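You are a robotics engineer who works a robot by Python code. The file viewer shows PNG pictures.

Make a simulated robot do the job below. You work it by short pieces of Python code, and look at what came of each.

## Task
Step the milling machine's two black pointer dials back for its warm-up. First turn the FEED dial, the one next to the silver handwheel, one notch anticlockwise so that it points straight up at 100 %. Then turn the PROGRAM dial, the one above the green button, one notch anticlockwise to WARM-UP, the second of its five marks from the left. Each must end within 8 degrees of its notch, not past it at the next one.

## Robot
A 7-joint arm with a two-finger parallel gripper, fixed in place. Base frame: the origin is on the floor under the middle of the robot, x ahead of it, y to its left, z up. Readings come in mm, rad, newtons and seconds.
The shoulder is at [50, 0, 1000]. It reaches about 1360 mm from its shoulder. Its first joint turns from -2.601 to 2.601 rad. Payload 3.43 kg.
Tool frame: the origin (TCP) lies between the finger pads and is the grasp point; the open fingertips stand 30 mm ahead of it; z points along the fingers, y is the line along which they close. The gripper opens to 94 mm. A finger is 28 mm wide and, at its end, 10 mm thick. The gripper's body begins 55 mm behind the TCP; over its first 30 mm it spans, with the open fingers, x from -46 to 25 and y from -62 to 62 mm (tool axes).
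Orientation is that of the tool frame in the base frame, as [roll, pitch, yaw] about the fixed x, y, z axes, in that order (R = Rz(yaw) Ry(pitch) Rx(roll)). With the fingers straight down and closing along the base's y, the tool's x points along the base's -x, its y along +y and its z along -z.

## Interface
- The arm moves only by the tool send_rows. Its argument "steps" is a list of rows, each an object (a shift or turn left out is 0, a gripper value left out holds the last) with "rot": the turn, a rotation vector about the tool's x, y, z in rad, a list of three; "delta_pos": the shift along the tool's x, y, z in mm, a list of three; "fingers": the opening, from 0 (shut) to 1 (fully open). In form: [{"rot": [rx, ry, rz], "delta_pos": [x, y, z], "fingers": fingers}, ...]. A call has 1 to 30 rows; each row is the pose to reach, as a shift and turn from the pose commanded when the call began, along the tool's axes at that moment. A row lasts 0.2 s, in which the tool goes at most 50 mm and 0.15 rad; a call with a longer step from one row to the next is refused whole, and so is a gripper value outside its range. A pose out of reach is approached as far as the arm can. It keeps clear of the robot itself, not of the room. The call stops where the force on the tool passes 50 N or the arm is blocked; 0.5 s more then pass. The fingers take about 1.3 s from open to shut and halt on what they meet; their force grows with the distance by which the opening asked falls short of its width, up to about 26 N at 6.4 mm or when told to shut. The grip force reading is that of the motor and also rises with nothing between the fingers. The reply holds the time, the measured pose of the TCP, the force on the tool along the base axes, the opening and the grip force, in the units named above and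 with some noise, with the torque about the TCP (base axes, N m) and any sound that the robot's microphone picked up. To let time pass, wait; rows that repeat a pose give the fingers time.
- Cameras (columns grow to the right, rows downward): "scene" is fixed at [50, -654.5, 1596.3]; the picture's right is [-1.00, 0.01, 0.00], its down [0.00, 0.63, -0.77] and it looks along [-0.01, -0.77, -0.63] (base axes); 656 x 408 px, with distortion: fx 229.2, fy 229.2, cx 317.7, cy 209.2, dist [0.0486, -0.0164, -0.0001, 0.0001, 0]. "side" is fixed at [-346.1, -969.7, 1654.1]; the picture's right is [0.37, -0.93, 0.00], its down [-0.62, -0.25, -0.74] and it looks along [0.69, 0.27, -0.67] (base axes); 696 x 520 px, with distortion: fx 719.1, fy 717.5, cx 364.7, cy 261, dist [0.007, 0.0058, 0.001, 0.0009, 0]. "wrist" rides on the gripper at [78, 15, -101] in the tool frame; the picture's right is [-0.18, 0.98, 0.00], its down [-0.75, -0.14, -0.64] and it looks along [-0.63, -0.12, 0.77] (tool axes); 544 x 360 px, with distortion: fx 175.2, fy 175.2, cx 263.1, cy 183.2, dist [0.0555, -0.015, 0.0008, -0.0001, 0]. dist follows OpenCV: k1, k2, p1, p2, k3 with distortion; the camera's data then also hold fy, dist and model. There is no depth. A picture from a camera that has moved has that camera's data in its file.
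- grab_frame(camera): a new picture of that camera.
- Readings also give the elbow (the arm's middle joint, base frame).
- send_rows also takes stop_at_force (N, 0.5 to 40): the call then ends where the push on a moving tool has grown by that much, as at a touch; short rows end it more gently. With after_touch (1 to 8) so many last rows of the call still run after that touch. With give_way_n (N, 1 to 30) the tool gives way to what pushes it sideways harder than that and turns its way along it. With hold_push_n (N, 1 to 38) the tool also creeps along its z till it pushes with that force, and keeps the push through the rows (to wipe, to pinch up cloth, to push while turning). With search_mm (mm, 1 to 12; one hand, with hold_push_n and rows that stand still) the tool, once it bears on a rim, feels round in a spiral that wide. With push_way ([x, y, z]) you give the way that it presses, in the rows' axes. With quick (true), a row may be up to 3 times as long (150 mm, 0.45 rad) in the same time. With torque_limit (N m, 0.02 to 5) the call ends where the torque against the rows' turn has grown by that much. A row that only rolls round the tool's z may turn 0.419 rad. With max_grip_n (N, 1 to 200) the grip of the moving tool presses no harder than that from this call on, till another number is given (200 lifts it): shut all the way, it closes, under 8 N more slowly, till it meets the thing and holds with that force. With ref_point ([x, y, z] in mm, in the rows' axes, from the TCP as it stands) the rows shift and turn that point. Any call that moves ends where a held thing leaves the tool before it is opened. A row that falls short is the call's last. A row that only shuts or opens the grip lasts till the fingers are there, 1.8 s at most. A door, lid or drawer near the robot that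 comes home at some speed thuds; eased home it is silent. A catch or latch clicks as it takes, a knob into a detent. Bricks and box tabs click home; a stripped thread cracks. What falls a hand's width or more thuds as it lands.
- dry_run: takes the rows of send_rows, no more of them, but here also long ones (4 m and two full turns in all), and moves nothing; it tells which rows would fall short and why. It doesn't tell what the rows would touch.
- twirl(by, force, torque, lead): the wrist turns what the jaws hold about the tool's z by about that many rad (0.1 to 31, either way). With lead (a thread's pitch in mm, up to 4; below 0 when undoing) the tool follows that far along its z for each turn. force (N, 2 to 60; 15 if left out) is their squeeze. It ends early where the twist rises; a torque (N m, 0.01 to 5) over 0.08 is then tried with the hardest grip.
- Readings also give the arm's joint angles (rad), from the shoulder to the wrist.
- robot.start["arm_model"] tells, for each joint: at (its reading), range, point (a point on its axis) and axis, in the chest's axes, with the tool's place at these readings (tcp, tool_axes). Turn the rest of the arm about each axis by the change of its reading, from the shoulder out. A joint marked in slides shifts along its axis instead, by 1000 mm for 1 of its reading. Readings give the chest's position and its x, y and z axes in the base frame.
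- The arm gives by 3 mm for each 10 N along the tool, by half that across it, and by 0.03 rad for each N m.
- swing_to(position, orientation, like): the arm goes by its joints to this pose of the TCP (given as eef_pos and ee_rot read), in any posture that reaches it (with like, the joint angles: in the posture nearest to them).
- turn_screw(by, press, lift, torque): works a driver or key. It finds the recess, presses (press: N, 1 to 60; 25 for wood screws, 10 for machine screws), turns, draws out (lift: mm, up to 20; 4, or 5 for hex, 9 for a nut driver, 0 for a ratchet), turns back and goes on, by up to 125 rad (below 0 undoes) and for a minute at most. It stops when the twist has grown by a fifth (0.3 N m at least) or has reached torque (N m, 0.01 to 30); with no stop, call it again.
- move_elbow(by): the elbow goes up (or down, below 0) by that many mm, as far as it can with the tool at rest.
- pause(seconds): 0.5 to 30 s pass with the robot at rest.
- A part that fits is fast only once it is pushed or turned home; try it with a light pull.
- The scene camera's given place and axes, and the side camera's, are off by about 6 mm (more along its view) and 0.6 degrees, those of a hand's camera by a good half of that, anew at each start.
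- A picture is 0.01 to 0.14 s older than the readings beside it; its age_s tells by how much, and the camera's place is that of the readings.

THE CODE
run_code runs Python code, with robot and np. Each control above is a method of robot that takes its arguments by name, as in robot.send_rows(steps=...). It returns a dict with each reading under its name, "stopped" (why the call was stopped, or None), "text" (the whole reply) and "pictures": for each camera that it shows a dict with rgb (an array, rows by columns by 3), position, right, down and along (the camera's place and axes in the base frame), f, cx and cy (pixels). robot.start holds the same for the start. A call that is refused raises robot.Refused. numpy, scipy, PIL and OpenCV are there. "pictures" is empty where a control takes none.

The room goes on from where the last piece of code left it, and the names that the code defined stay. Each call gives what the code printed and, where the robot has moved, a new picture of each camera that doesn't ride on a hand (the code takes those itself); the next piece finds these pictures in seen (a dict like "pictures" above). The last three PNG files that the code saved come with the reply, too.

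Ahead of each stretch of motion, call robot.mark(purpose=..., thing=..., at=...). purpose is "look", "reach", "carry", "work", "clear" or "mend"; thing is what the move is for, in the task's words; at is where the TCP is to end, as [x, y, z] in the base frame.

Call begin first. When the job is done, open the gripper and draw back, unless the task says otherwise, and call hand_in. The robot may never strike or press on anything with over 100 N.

Request:
begin()

```text
The code runs in /workdir/runs/start0.
time: 0.0
eef_pos: [527.3, -835.5, 1209.8]
ee_rot: [-3.14, 0.0, 3.14]
ft_force: [0.7, -0.1, -0.2]
moment: [-0.01, -0.04, -0.01]
opening: 94.2
grasp_force: 0.1
joint angles: [1.052, 1.974, 0.25, 0.295, 0.0, -1.974, -1.052]
elbow: [482.0, -759.3, 1369.1]
chest position: [-0.0, 0.8, 1000.2]
chest axes: [[1.0, -0.0004, 0.0], [0.0004, 1.0, 0.0], [0.0, 0.0, 1.0]]
at 0 s; pictures: scene, side
```

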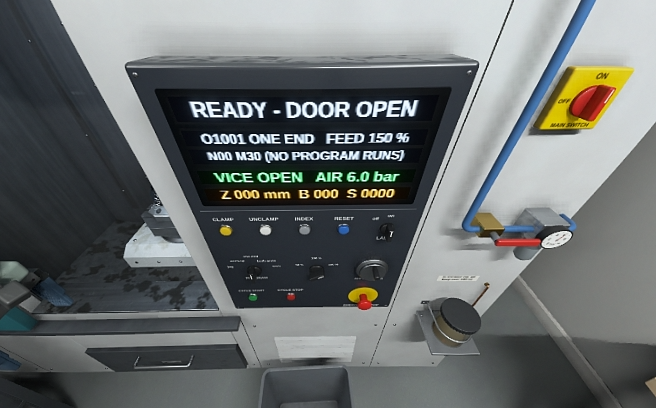

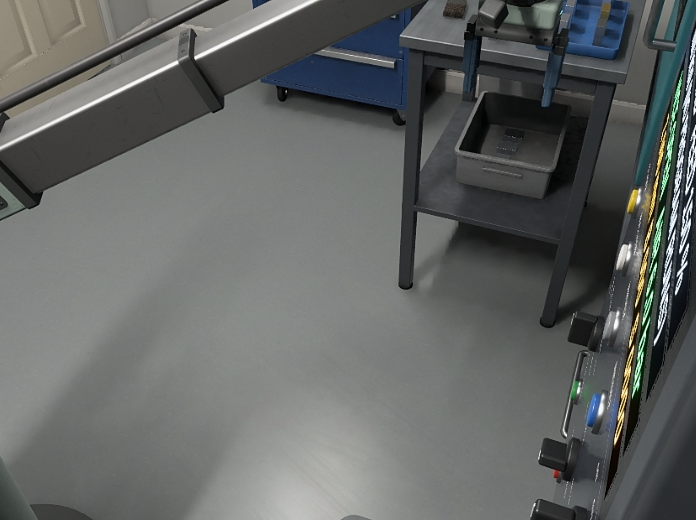

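```python
import cv2, json
from PIL import Image
s=robot.start
print({k:v for k,v in s.items() if k not in('pictures',)})
for k,p in s['pictures'].items():
    print(k,{a:b for a,b in p.items() if a!='rgb'})
def crop(rgb,x0,y0,x1,y1,sc,name):
    im=cv2.resize(rgb[y0:y1,x0:x1],None,fx=sc,fy=sc,interpolation=cv2.INTER_CUBIC)
    Image.fromarray(im).save(name)
crop(s['pictures']['scene']['rgb'],200,205,420,320,6,'a.png')
crop(s['pictures']['side']['rgb'],500,280,696,520,4,'b.png')
w=robot.grab_frame(camera='wrist')
print({k:v for k,v in w.items() if k!='pictures'})
p=w['pictures']['wrist']
print({a:b for a,b in p.items() if a!='rgb'})
crop(p['rgb'],0,0,544,360,2,'c.png')
```

```text
{'stopped': None, 'text': 'time: 0.0\neef_pos: [527.3, -835.5, 1209.8]\nee_rot: [-3.14, 0.0, 3.14]\nft_force: [0.7, -0.1, -0.2]\nmoment: [-0.01, -0.04, -0.01]\nopening: 94.2\ngrasp_force: 0.1\njoint angles: [1.052, 1.974, 0.25, 0.295, 0.0, -1.974, -1.052]\nelbow: [482.0, -759.3, 1369.1]\nchest position: [-0.0, 0.8, 1000.2]\nchest axes: [[1.0, -0.0004, 0.0], [0.0004, 1.0, 0.0], [0.0, 0.0, 1.0]]', 'time': 0.0, 'eef_pos': [527.3, -835.5, 1209.8], 'ee_rot': [-3.14, 0.0, 3.14], 'ft_force': [0.7, -0.1, -0.2], 'moment': [-0.01, -0.04, -0.01], 'opening': 94.2, 'grasp_force': 0.1, 'joint angles': [1.052, 1.974, 0.25, 0.295, 0.0, -1.974, -1.052], 'elbow': [482.0, -759.3, 1369.1], 'chest position': [-0.0, 0.8, 1000.2], 'chest axes': [[1.0, -0.0004, 0.0], [0.0004, 1.0, 0.0], [0.0, 0.0, 1.0]], 'arm_model': {'at': [1.05226, 1.97344, 0.24993, 0.29583, 0.0, -1.97327, -1.05191], 'range': [[-2.56563, 2.56563], [0.66323, 2.40855], [0.0, 0.33161], [0.0, 0.33161], [-2.86234, 2.86234], [-2.00713, 2.00713], [-3.00197, 3.00197]], 'point': [[50.0, 0.0, -130.0], [50.0, 0.0, 0.0], [337.3, -503.4, 246.8], [481.2, -755.8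, 370.6], [481.2, -755.8, 370.6], [526.8, -835.7, 409.7], [526.8, -835.7, 344.7]], 'axis': [[0.0, 0.0, -1.0], [-0.8686, -0.4956, 0.0], [0.456, -0.7991, 0.3918], [0.456, -0.7991, 0.3918], [0.456, -0.7991, 0.3918], [-0.8686, -0.4956, 0.0], [0.0, -0.0001, -1.0]], 'slides': [False, False, True, True, False, False, False], 'tcp': [526.8, -835.7, 209.7], 'tool_axes': [[-1.0, 0.0003, 0.0], [0.0003, 1.0, -0.0001], [0.0, -0.0001, -1.0]]}}
scene {'position': array([  50. , -654.5, 1596.3]), 'right': array([-1.    ,  0.0073,  0.    ]), 'down': array([ 0.0046,  0.634 , -0.7733]), 'along': array([-0.0056, -0.7733, -0.634 ]), 'f': 229.2, 'cx': 317.7, 'cy': 209.2, 'fy': 229.2, 'dist': array([ 0.0486, -0.0164, -0.0001,  0.0001,  0.    ]), 'model': 'radial', 'age_s': 0.02}
wrist {'position': array([ 450.3, -823.9, 1310.6]), 'right': array([0.1851, 0.9828, 0.001 ]), 'down': array([ 0.7522, -0.1423,  0.6433]), 'along': array([ 0.6324, -0.1183, -0.7656]), 'f': 175.2, 'cx': 263.1, 'cy': 183.2, 'fy': 175.2, 'dist': array([ 0.0555, -0.015 ,  0.0008, -0.0001,  0.    ]), 'model': 'radial', 'age_s': 0.049}
side {'position': array([-346.1, -969.7, 1654.1]), 'right': array([ 0.3658, -0.9307,  0.    ]), 'down': array([-0.6238, -0.2452, -0.7422]), 'along': array([ 0.6907,  0.2715, -0.6702]), 'f': 719.1, 'cx': 364.7, 'cy': 261.0, 'fy': 717.5, 'dist': array([0.007 , 0.0058, 0.001 , 0.0009, 0.    ]), 'model': 'radial', 'age_s': 0.013}
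{'stopped': None, 'text': 'taken', 'taken': ''}
{'position': array([ 450.3, -823.9, 1310.6]), 'right': array([0.1851, 0.9828, 0.001 ]), 'down': array([ 0.7522, -0.1423,  0.6433]), 'along': array([ 0.6324, -0.1183, -0.7656]), 'f': 175.2, 'cx': 263.1, 'cy': 183.2, 'fy': 175.2, 'dist': array([ 0.0555, -0.015 ,  0.0008, -0.0001,  0.    ]), 'model': 'radial', 'age_s': 0.049}
at 0 s; pictures: a.png, b.png, c.png
```

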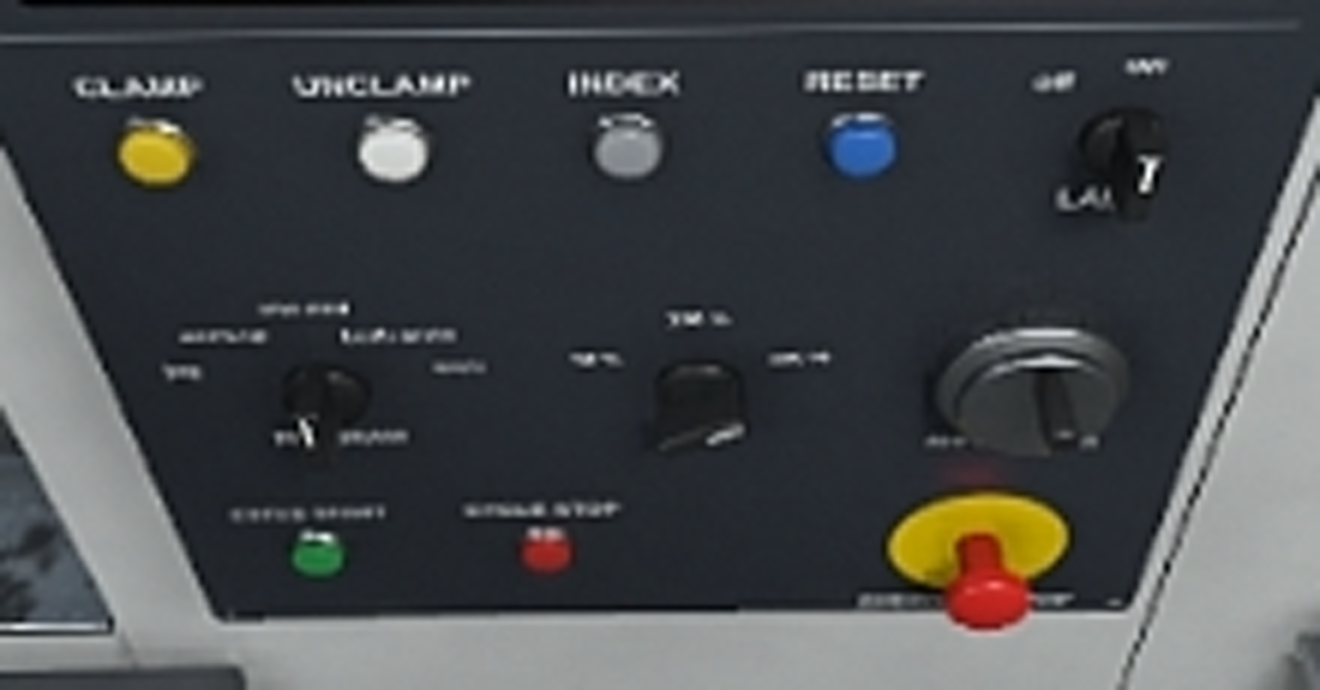

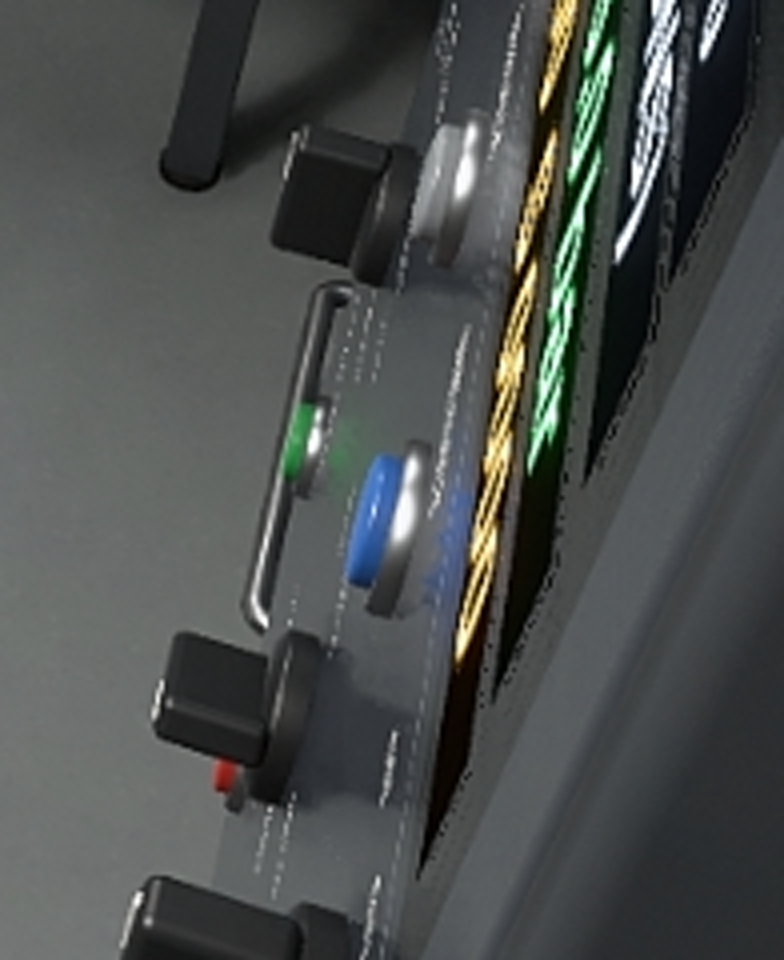

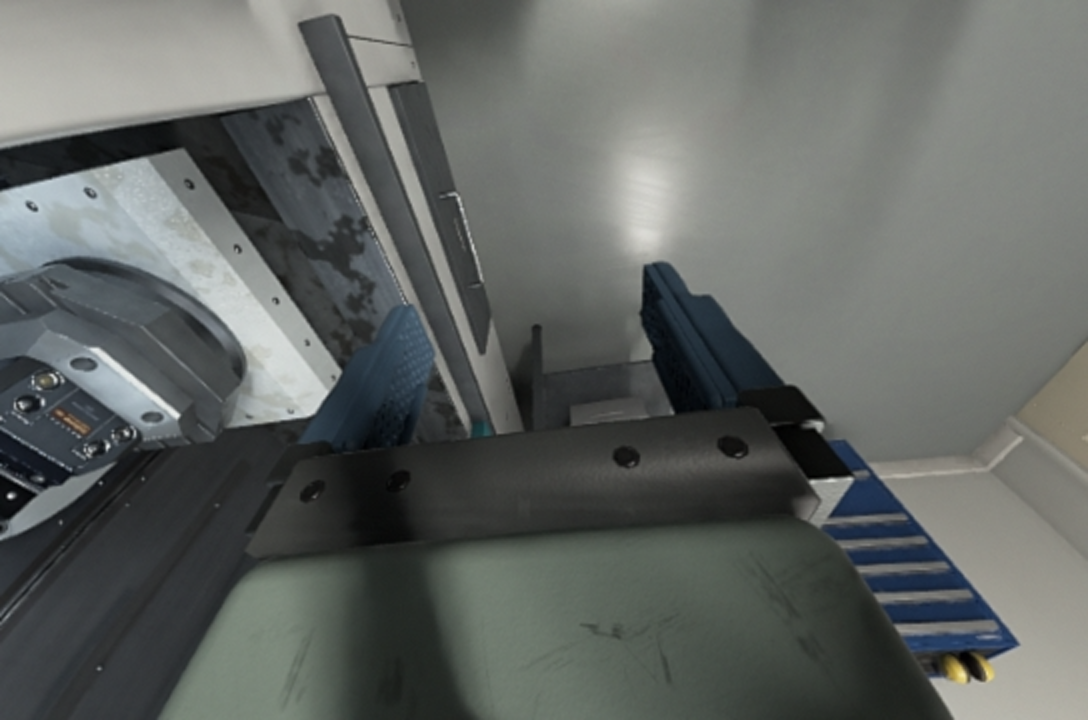

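```python
from scipy.spatial.transform import Rotation as Rot
np.set_printoptions(precision=3,suppress=True,linewidth=150)
def K(p): return np.array([[p['f'],0,p['cx']],[0,p['fy'],p['cy']],[0,0,1.]])
def ray(p,uv):
    n=cv2.undistortPoints(np.array([[uv]],float),K(p),np.array(p['dist'],float))[0,0]
    d=n[0]*np.array(p['right'])+n[1]*np.array(p['down'])+np.array(p['along'])
    return np.array(p['position'],float),d/np.linalg.norm(d)
def proj(p,X):
    X=np.atleast_2d(np.array(X,float))-p['position']
    c=np.stack([X@p['right'],X@p['down'],X@p['along']],1)
    return cv2.projectPoints(c,np.zeros(3),np.zeros(3),K(p),np.array(p['dist'],float))[0][:,0]
def tri(rs):
    A=np.zeros((3,3));b=np.zeros(3)
    for o,d in rs:
        M=np.eye(3)-np.outer(d,d);A+=M;b+=M@o
    X=np.linalg.solve(A,b)
    return X,[round(float(np.linalg.norm(np.cross(X-o,d))),1) for o,d in rs]
sc0=s['pictures']['scene'];sd0=s['pictures']['side']
# average several frames to cut the grain
def avg(cam,n=8):
    ps=[robot.grab_frame(camera=cam)['pictures'][cam] for i in range(n)]
    p=dict(ps[-1]);p['rgb']=np.mean([q['rgb'].astype(float) for q in ps],0).round().astype(np.uint8)
    for k in('position','right','down','along'): p[k]=np.mean([q[k] for q in ps],0)
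    return p
sc0=avg('scene');sd0=avg('side')
def gam(rgb,g=0.6): return (255*(rgb/255.)**g).astype(np.uint8)
A=lambda x,y:(200+(x+.5)/6-.5,205+(y+.5)/6-.5)
B=lambda x,y:(500+(x+.5)/4-.5,280+(y+.5)/4-.5)
pts={'green':(A(318,558),B(293,441)),'blue':(A(862,151),B(368,520)),'grey':(A(628,155),B(430,187)),'yellow':(A(154,158),(631,201)),'white':(A(393,156),(621,257)),'red':(A(546,555),B(220,772)),
'progmark':(A(305,431),B(294,152)),'feedmark':(A(725,434),B(160,702)),'lampmark':(A(1148,175),B(131,925))}
for k,(a,b) in pts.items(): print(k,*tri([ray(sc0,a),ray(sd0,b)]))
crop(gam(sc0['rgb']),220,245,350,305,10,'a.png')
crop(gam(sd0['rgb']),530,295,640,375,10,'b.png')
crop(gam(sd0['rgb']),515,420,625,520,10,'c.png')
```

```text
green [  232.279 -1006.218   978.915] [2.8, 2.8]
blue [   -9.071 -1006.966  1247.164] [2.5, 2.5]
grey [   75.148 -1006.444  1246.345] [2.3, 2.3]
yellow [  243.055 -1005.374  1248.051] [1.8, 1.8]
white [  159.309 -1006.156  1247.617] [1.6, 1.6]
red [  122.955 -1008.506   970.891] [5.4, 5.4]
progmark [ 209.318 -983.577 1114.963] [2.0, 2.0]
feedmark [  39.381 -984.29  1108.334] [2.6, 2.6]
lampmark [-104.246 -984.579 1256.915] [3.0, 3.0]
at 0 s; pictures: a.png, b.png, c.png
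```

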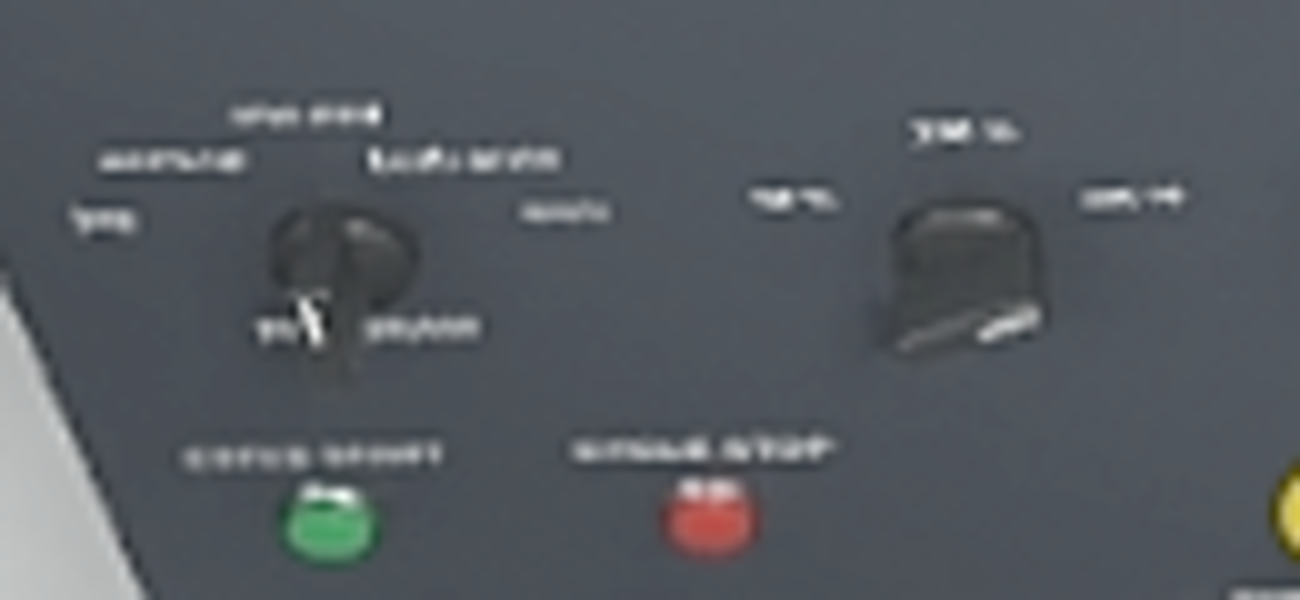

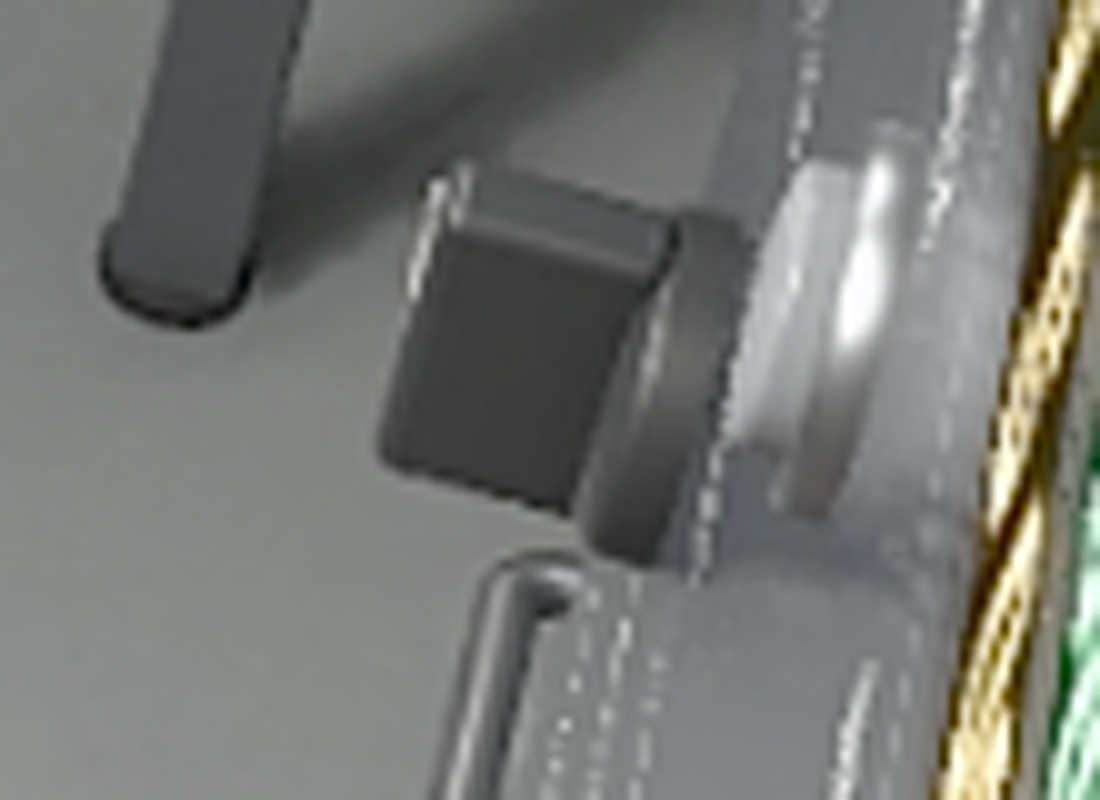

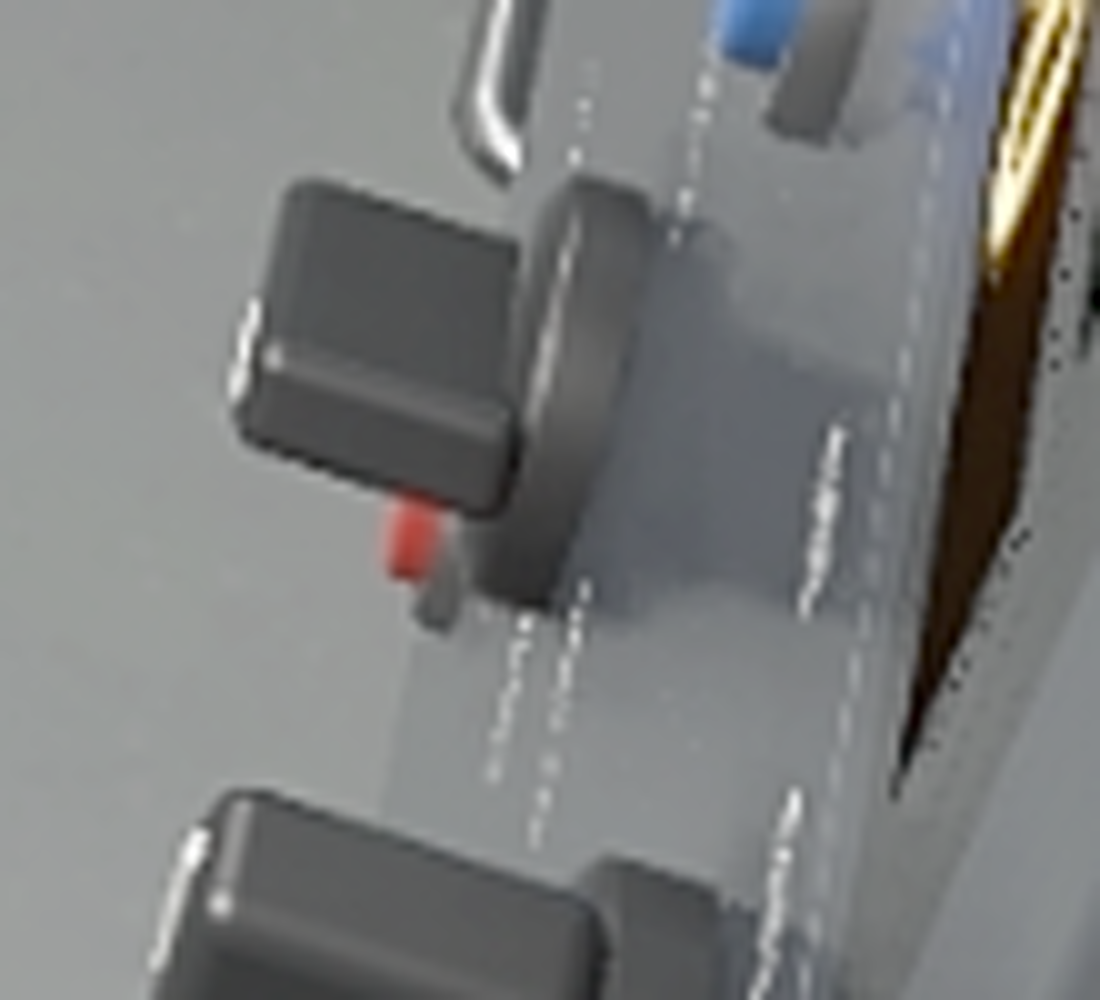

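```python
def onY(p,uv,y):
    o,d=ray(p,uv);return o+d*(y-o[1])/d[1]
def rect(p,y,x0,x1,z0,z1,sc,name=None,g=0.6,grid=20):
    xs=np.arange(x1,x0,-1/sc);zs=np.arange(z1,z0,-1/sc)
    X,Z=np.meshgrid(xs,zs)
    P=np.stack([X.ravel(),np.full(X.size,y),Z.ravel()],1)-p['position']
    a=P@p['along'];x=P@p['right']/a;yy=P@p['down']/a
    k1,k2,p1,p2,k3=p['dist'];r2=x*x+yy*yy;f=1+k1*r2+k2*r2*r2
    u=(x*f+2*p1*x*yy+p2*(r2+2*x*x))*p['f']+p['cx'];v=(yy*f+p1*(r2+2*yy*yy)+2*p2*x*yy)*p['fy']+p['cy']
    im=cv2.remap(gam(p['rgb'],g),u.reshape(X.shape).astype(np.float32),v.reshape(X.shape).astype(np.float32),cv2.INTER_CUBIC)
    if grid:
        ov=im.copy()
        for gx in range(int(np.ceil(x0/grid))*grid,int(x1)+1,grid):
            c=int(round((x1-gx)*sc));cv2.line(ov,(c,0),(c,im.shape[0]),(0,255,255),1);cv2.putText(im,str(gx),(c+2,12),0,0.4,(255,255,0),1)
        for gz in range(int(np.ceil(z0/grid))*grid,int(z1)+1,grid):
            c=int(round((z1-gz)*sc));cv2.line(ov,(0,c),(im.shape[1],c),(0,255,255),1);cv2.putText(im,str(gz),(2,c-2),0,0.4,(255,255,0),1)
        im=cv2.addWeighted(im,.8,ov,.2,0)
    if name: Image.fromarray(im).save(name)
    return im
rect(sc0,-1018,-150,310,900,1310,2.6,'a.png')
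rect(sc0,-984,0,260,1050,1160,5,'b.png')
C=lambda x,y:(515+(x+.5)/10-.5,420+(y+.5)/10-.5)
A2=lambda x,y:(220+(x+.5)/10-.5,245+(y+.5)/10-.5)
print(tri([ray(sc0,A2(965,132)),ray(sd0,C(823,520))]))
print(tri([ray(sc0,A(865,81)),ray(sd0,B(450,420))]))
print(proj(sd0,[[527.3,-835.5-52,1180],[527.3,-835.5+52,1180]]))
crop(gam(sd0['rgb']),440,0,600,120,7,'c.png')
```

```text
(array([   46.463, -1036.604,  1109.05 ]), [8.4, 8.4])
(array([   -8.171, -1013.458,  1275.876]), [1.6, 1.6])
[[550.176  98.845]
 [473.003  84.776]]
at 0 s; pictures: a.png, b.png, c.png
```

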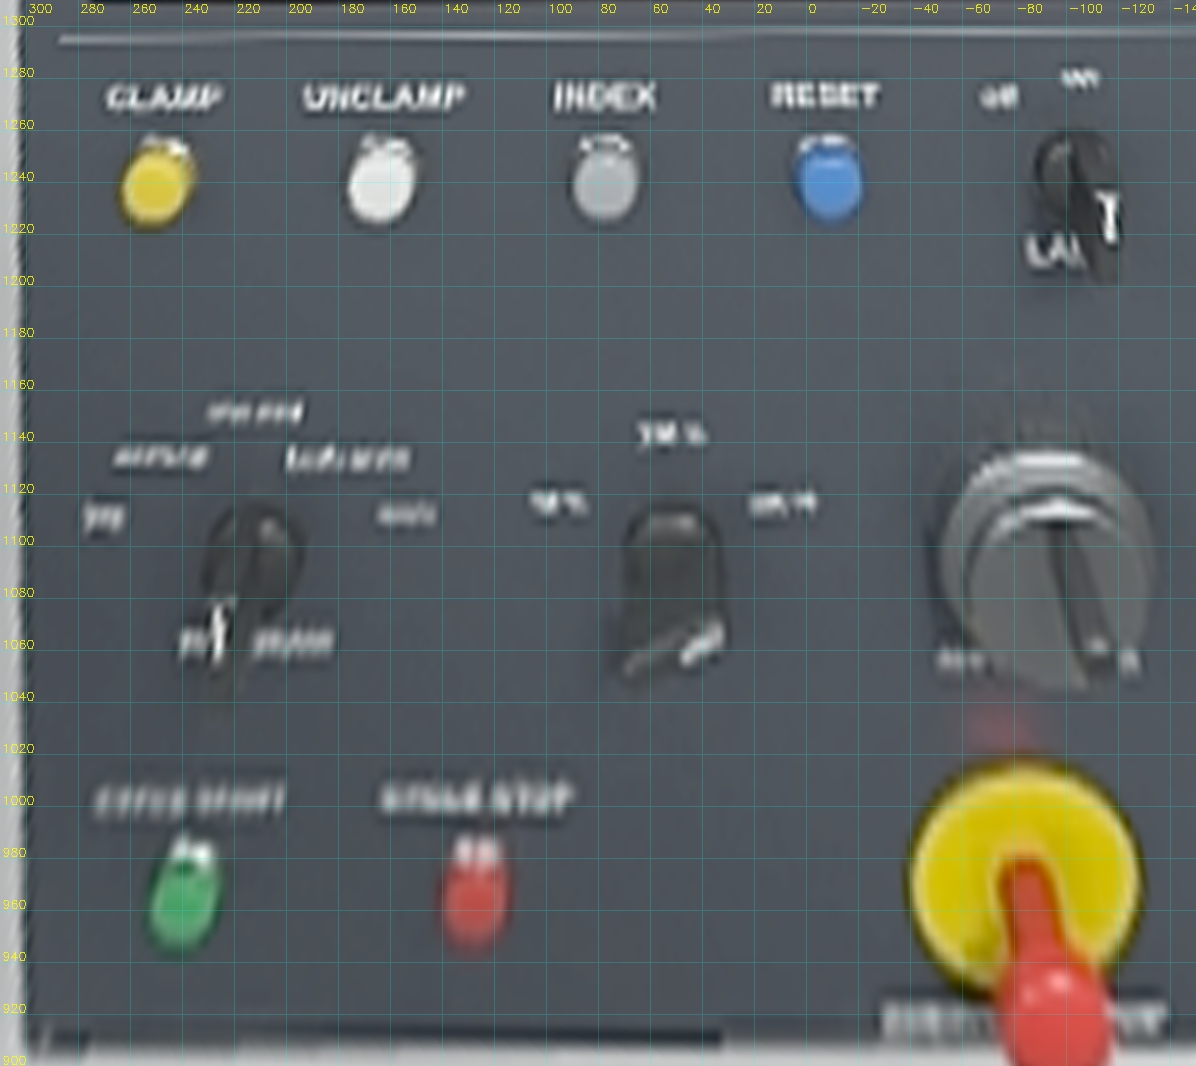

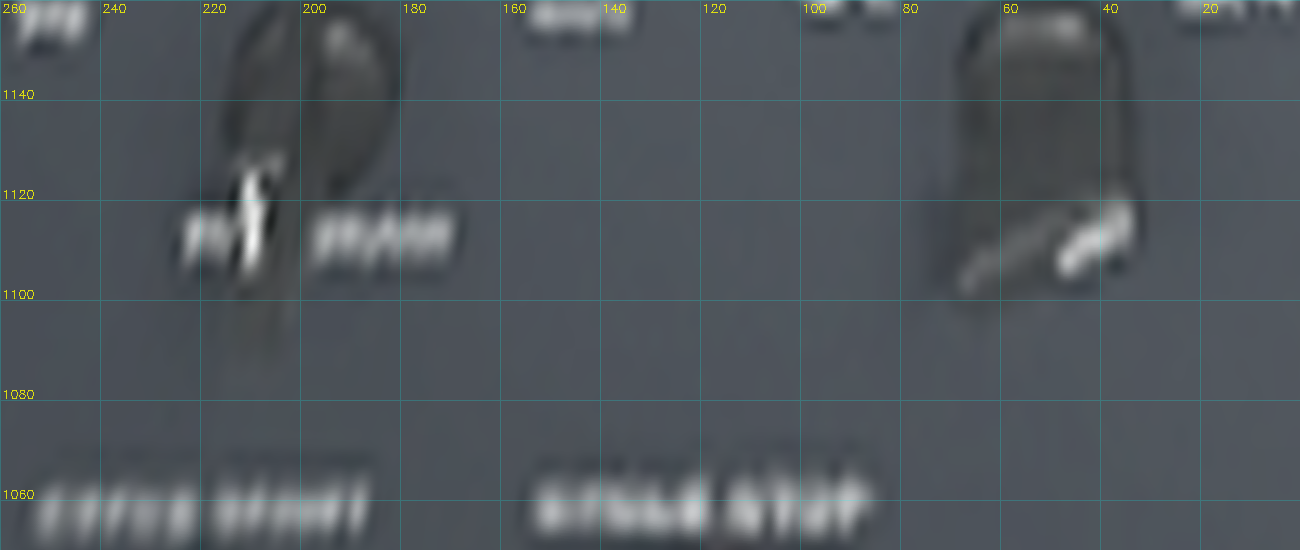

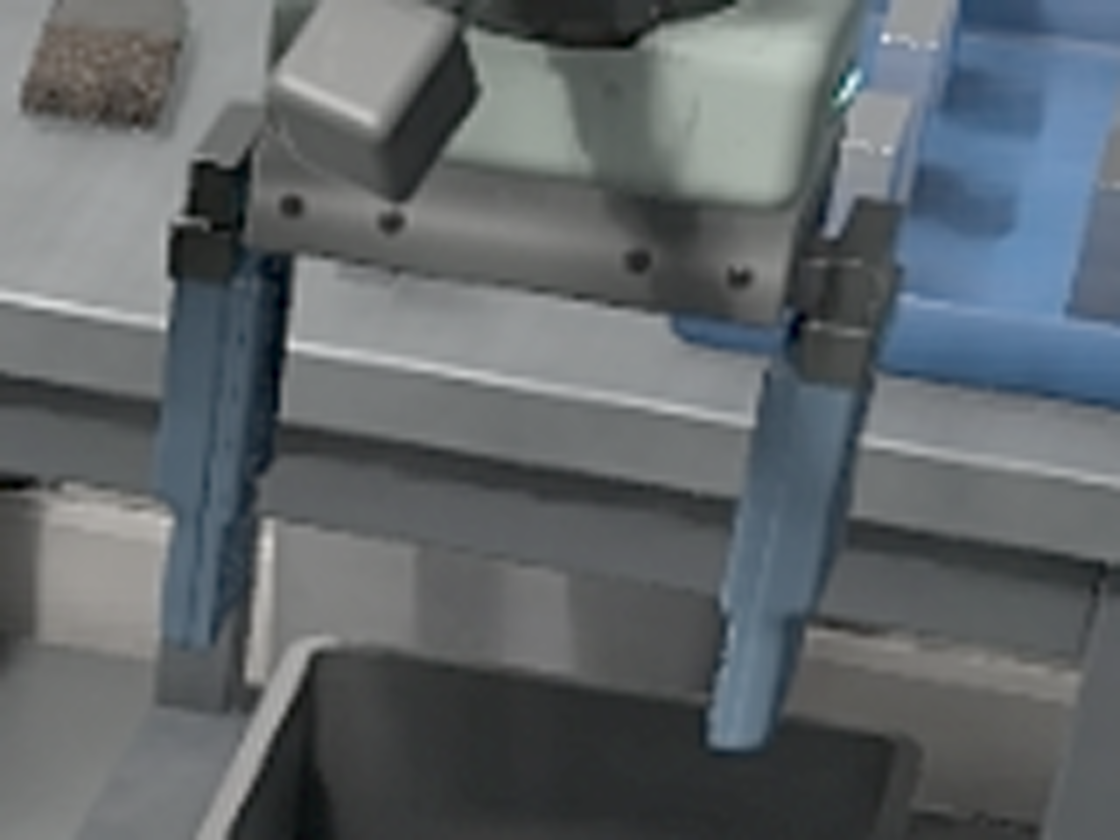

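```python
def Rdial(deg):
    # deg: pointer angle, clockwise from up as seen facing the panel; tool x along the blade's tail
    a=np.radians(deg);x=np.array([np.sin(a),0,-np.cos(a)]);z=np.array([0,-1.,0])
    return np.stack([x,np.cross(z,x),z],1)
cmdP=np.array([527.0,-835.6,1209.8]);cmdR=np.array([[-1.,0,0],[0,1,0],[0,0,-1]])
def mkrows(poses):
    rows=[]
    for P,R,f in poses:
        r={'delta_pos':(cmdR.T@(np.array(P)-cmdP)).tolist(),'rot':Rot.from_matrix(cmdR.T@R).as_rotvec().tolist()}
        if f is not None: r['fingers']=float(f)
        rows.append(r)
    return rows
def go(poses,**kw):
    global cmdP,cmdR,last
    last=robot.send_rows(steps=mkrows(poses),**kw)
    print(last['text'])
    if last['stopped'] is None: cmdP=np.array(poses[-1][0],float);cmdR=poses[-1][1]
    else: cmdP=np.array(last['eef_pos']);cmdR=Rot.from_euler('xyz',last['ee_rot']).as_matrix()
    return last
ease=lambda t:t*t*(3-2*t)
def Rj(yaw,pit,roll):
    return (Rot.from_rotvec([0,0,-yaw])*Rot.from_rotvec([0,-pit,0])).as_matrix()@np.array([[-1.,0,0],[0,1,0],[0,0,-1]])@Rot.from_rotvec([0,0,roll]).as_matrix()
print(Rj(1.052,0,-1.052));print(Rj(np.pi/2,np.pi/2,np.pi/3));print(Rdial(60))
P0=cmdP.copy();P3=np.array([50,-925,1103.]);P1=np.array([330,-820,1160.]);P2=np.array([60,-830,1105.])
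N=27;poses=[]
for i in range(1,N+1):
    t=i/N;u=.6*ease(t)+.4*t
    ub=ease(t)
    P=(1-ub)**3*P0+3*(1-ub)**2*ub*P1+3*(1-ub)*ub*ub*P2+ub**3*P3
    yaw=np.arctan2(-P[1],P[0]-50)
    poses.append((P,Rj(yaw,u*np.pi/2,-1.052+u*(np.pi/3+1.052)),1-u*.6))
pr=(cmdP,cmdR,1)
for q in poses:
    print(q[0],round(np.linalg.norm(q[0]-pr[0]),1),round(Rot.from_matrix(pr[1].T@q[1]).magnitude(),3));pr=q
print(robot.dry_run(steps=mkrows(poses))['text'])
```

```text
[[-1. -0.  0.]
 [ 0.  1.  0.]
 [ 0.  0. -1.]]
[[ 0.866  0.5    0.   ]
 [ 0.    -0.    -1.   ]
 [-0.5    0.866 -0.   ]]
[[ 0.866  0.5    0.   ]
 [ 0.     0.    -1.   ]
 [-0.5    0.866  0.   ]]
[ 524.624 -835.413 1209.2  ] 2.5 0.047
[ 517.7   -834.887 1207.459] 7.2 0.062
[ 506.488 -834.088 1204.661] 11.6 0.076
[ 491.228 -833.106 1200.892] 15.7 0.09
[ 472.167 -832.048 1196.243] 19.6 0.102
[ 449.597 -831.036 1190.814] 23.2 0.113
[ 423.878 -830.206 1184.717] 26.4 0.123
[ 395.454 -829.7   1178.077] 29.2 0.132
[ 364.861 -829.664 1171.032] 31.4 0.139
[ 332.72  -830.24  1163.733] 33.0 0.145
[ 299.724 -831.563 1156.338] 33.8 0.149
[ 266.612 -833.747 1149.006] 34.0 0.151
[ 234.139 -836.882 1141.898] 33.4 0.152
[ 203.043 -841.024 1135.162] 32.1 0.15
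[ 174.002 -846.189 1128.931] 30.1 0.147
[ 147.602 -852.342 1123.316] 27.7 0.142
[ 124.301 -859.399 1118.398] 24.8 0.136
[ 104.403 -867.216 1114.229] 21.8 0.129
[  88.038 -875.595 1110.821] 18.7 0.122
[  75.158 -884.282 1108.154] 15.8 0.114
[  65.539 -892.975 1106.173] 13.1 0.106
[  58.804 -901.329 1104.791] 10.8 0.097
[  54.457 -908.973 1103.904] 8.8 0.088
[  51.933 -915.524 1103.39 ] 7.0 0.079
[  50.659 -920.603 1103.133] 5.2 0.068
[  50.133 -923.86  1103.027] 3.3 0.057
[  50. -925. 1103.] 1.1 0.045
every row is in reach
at 0 s; pictures: scene, side
```

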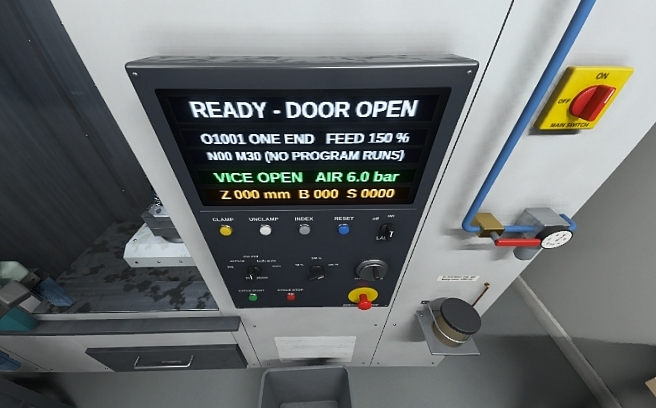

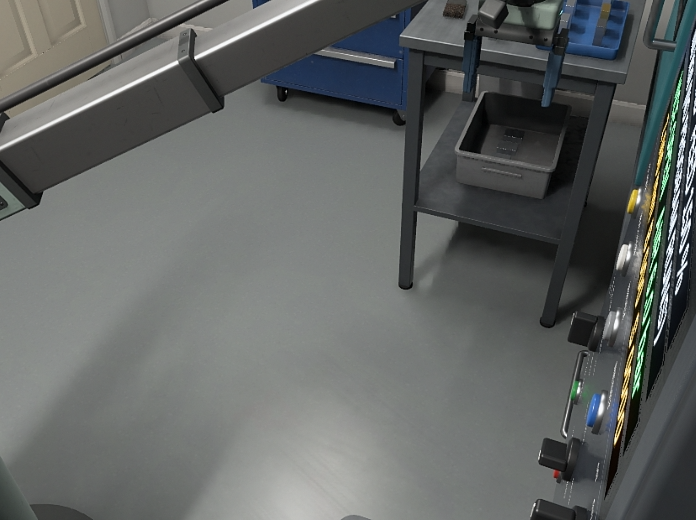

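```python
N=29;poses=[]
for i in range(1,N+1):
    t=i/N;u=.6*ease(t)+.4*t
    ub=ease(t)
    P=(1-ub)**3*P0+3*(1-ub)**2*ub*P1+3*(1-ub)*ub*ub*P2+ub**3*P3
    yaw=np.arctan2(-P[1],P[0]-50)
    poses.append((P,Rj(yaw,u*np.pi/2,-1.052+u*(np.pi/3+1.052)),1-min(1,t*1.6)*.6))
robot.mark(purpose='reach',thing='FEED dial',at=[50,-974,1103])
r=go(poses)
w1=avg('wrist');sc1=avg('scene');sd1=avg('side')
crop(gam(w1['rgb'],.7),0,0,544,360,2.5,'a.png')
rect(w1,-984,-20,120,1040,1170,7,'b.png',grid=10)
crop(gam(sd1['rgb']),380,360,640,520,5,'c.png')
```

```text
time: 6.2
eef_pos: [49.1, -923.0, 1102.1]
ee_rot: [1.569, 0.521, 0.004]
ft_force: [-0.1, 0.3, -0.3]
moment: [0.01, 0.03, 0.0]
opening: 37.8
grasp_force: 0.1
joint angles: [1.573, 1.71, 0.096, 0.134, 0.035, -0.138, 1.018]
elbow: [51.0, -623.9, 1088.1]
joints allow a turn about the tool's z of: [1.92, -4.014]
chest position: [-0.0, 0.8, 1000.2]
chest axes: [[1.0, 0.0, 0.0], [0.0, 1.0, 0.0], [0.0, 0.0, 1.0]]
at 6 s; pictures: scene, side, a.png, b.png, c.png
```

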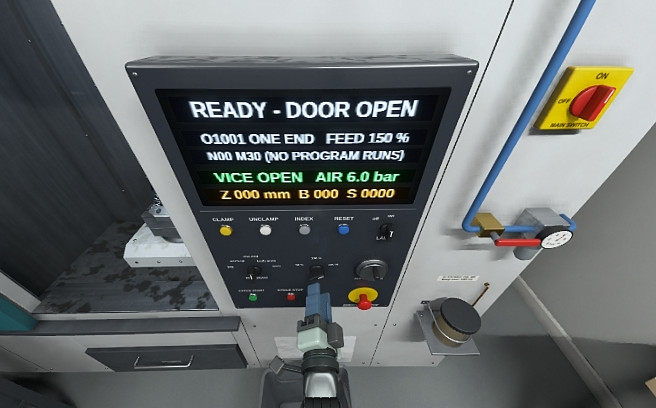

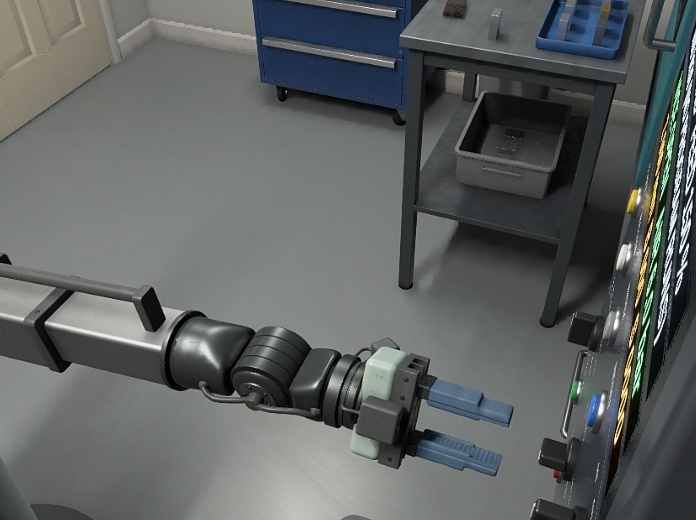

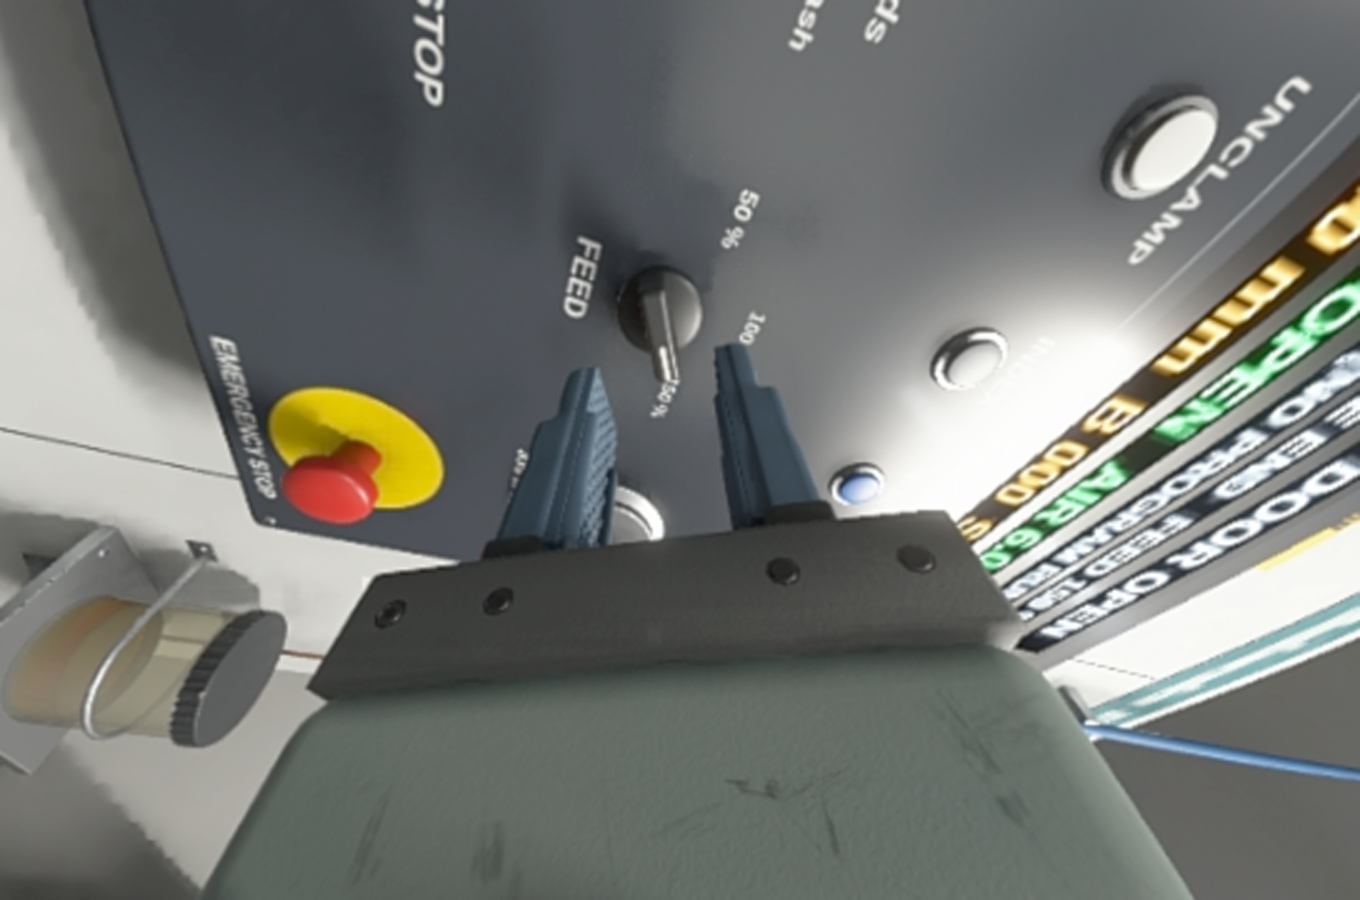

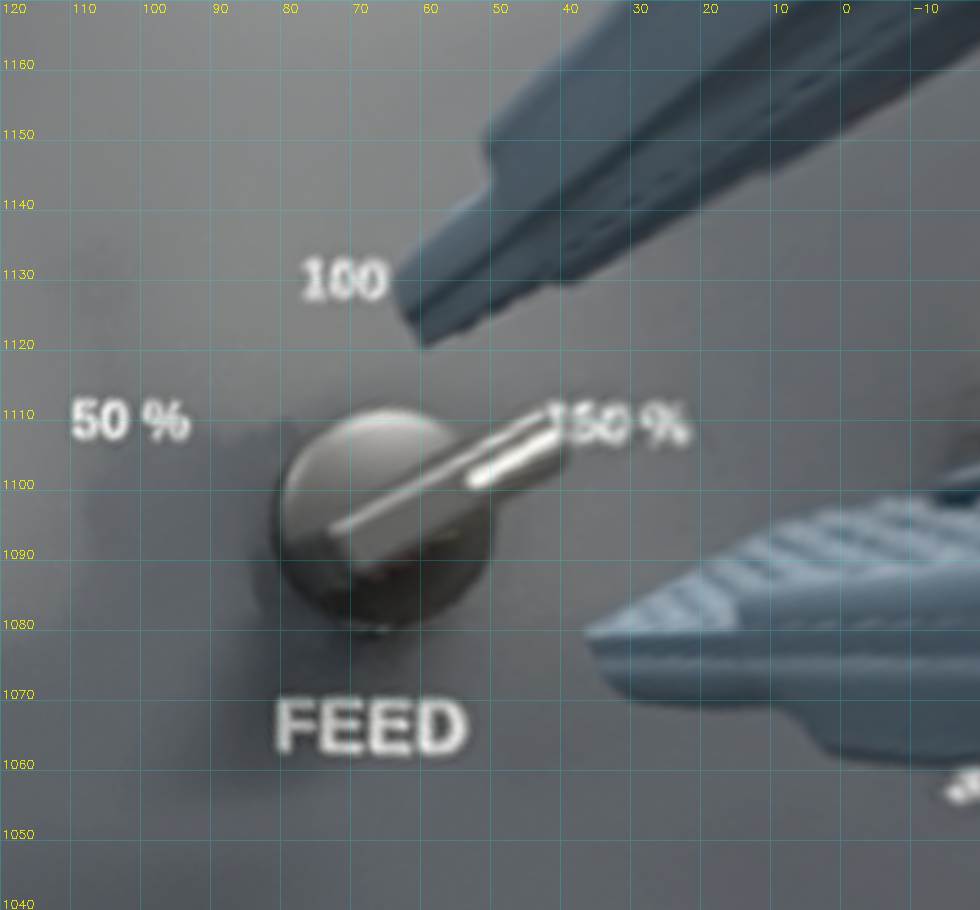

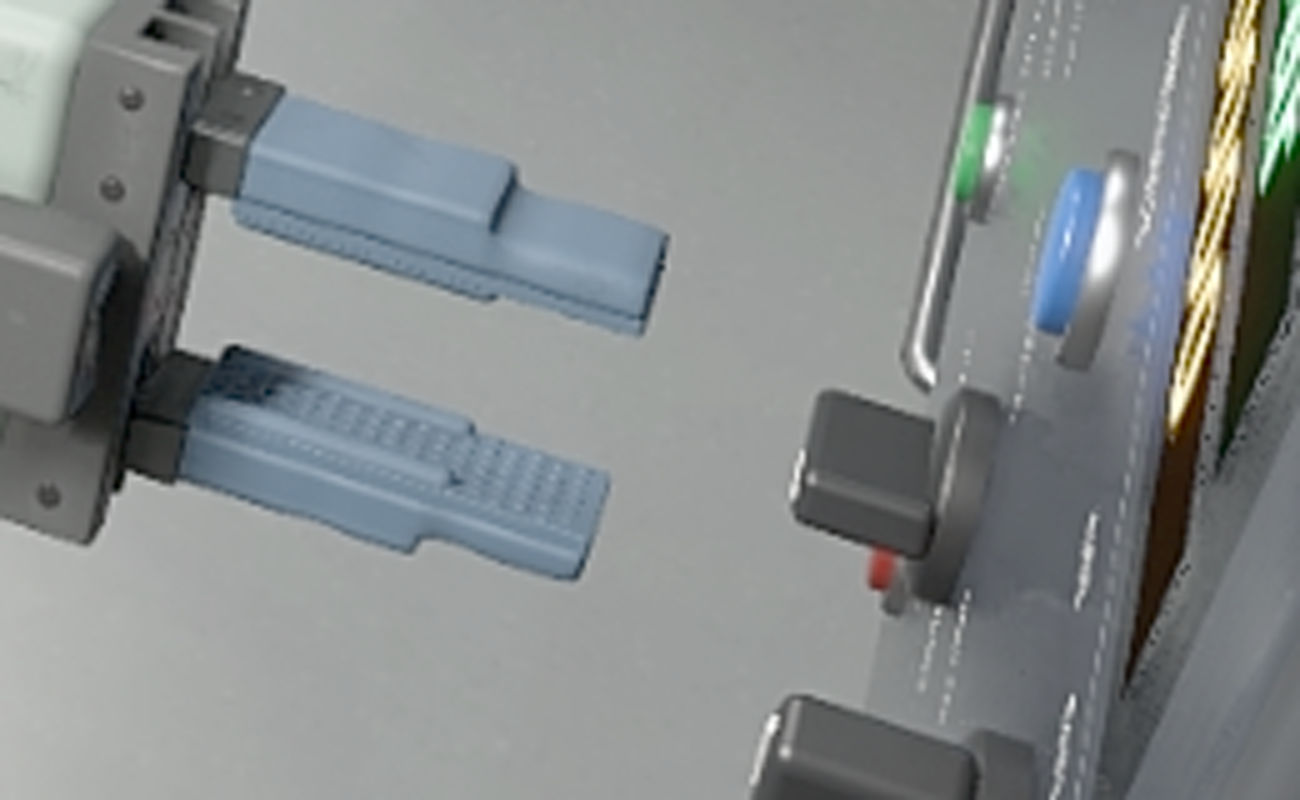

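```python
print({a:b for a,b in w1.items() if a!='rgb'})
T1=(np.array(r['eef_pos']),Rot.from_euler('xyz',r['ee_rot']).as_matrix())
def over(p,box,sc,name,pts,g=.6):
    x0,y0,x1,y1=box
    im=cv2.resize(gam(p['rgb'],g)[y0:y1,x0:x1],None,fx=sc,fy=sc,interpolation=cv2.INTER_CUBIC)
    for u,v in proj(p,pts):
        cv2.circle(im,(int(round((u-x0+.5)*sc-.5)),int(round((v-y0+.5)*sc-.5))),2,(255,0,0),-1)
    Image.fromarray(im).save(name)
tips=[T1[0]+T1[1]@np.array([a,b,30]) for a in(-11,11) for b in(-18.9,18.9)]
over(w1,(215,85,325,185),10,'a.png',tips,.7)
over(sc1,(285,250,350,320),14,'b.png',tips)
over(sd1,(460,390,600,490),9,'c.png',tips)
```

```text
{'position': array([ 123.4, -826.4, 1075. ]), 'right': array([0.328, 0.002, 0.945]), 'down': array([-0.727,  0.639,  0.251]), 'along': array([-0.604, -0.769,  0.211]), 'f': 175.2, 'cx': 263.1, 'cy': 183.2, 'fy': 175.2, 'dist': array([ 0.056, -0.015,  0.001, -0.   ,  0.   ]), 'model': 'radial', 'age_s': 0.038}
at 6 s; pictures: a.png, b.png, c.png
```

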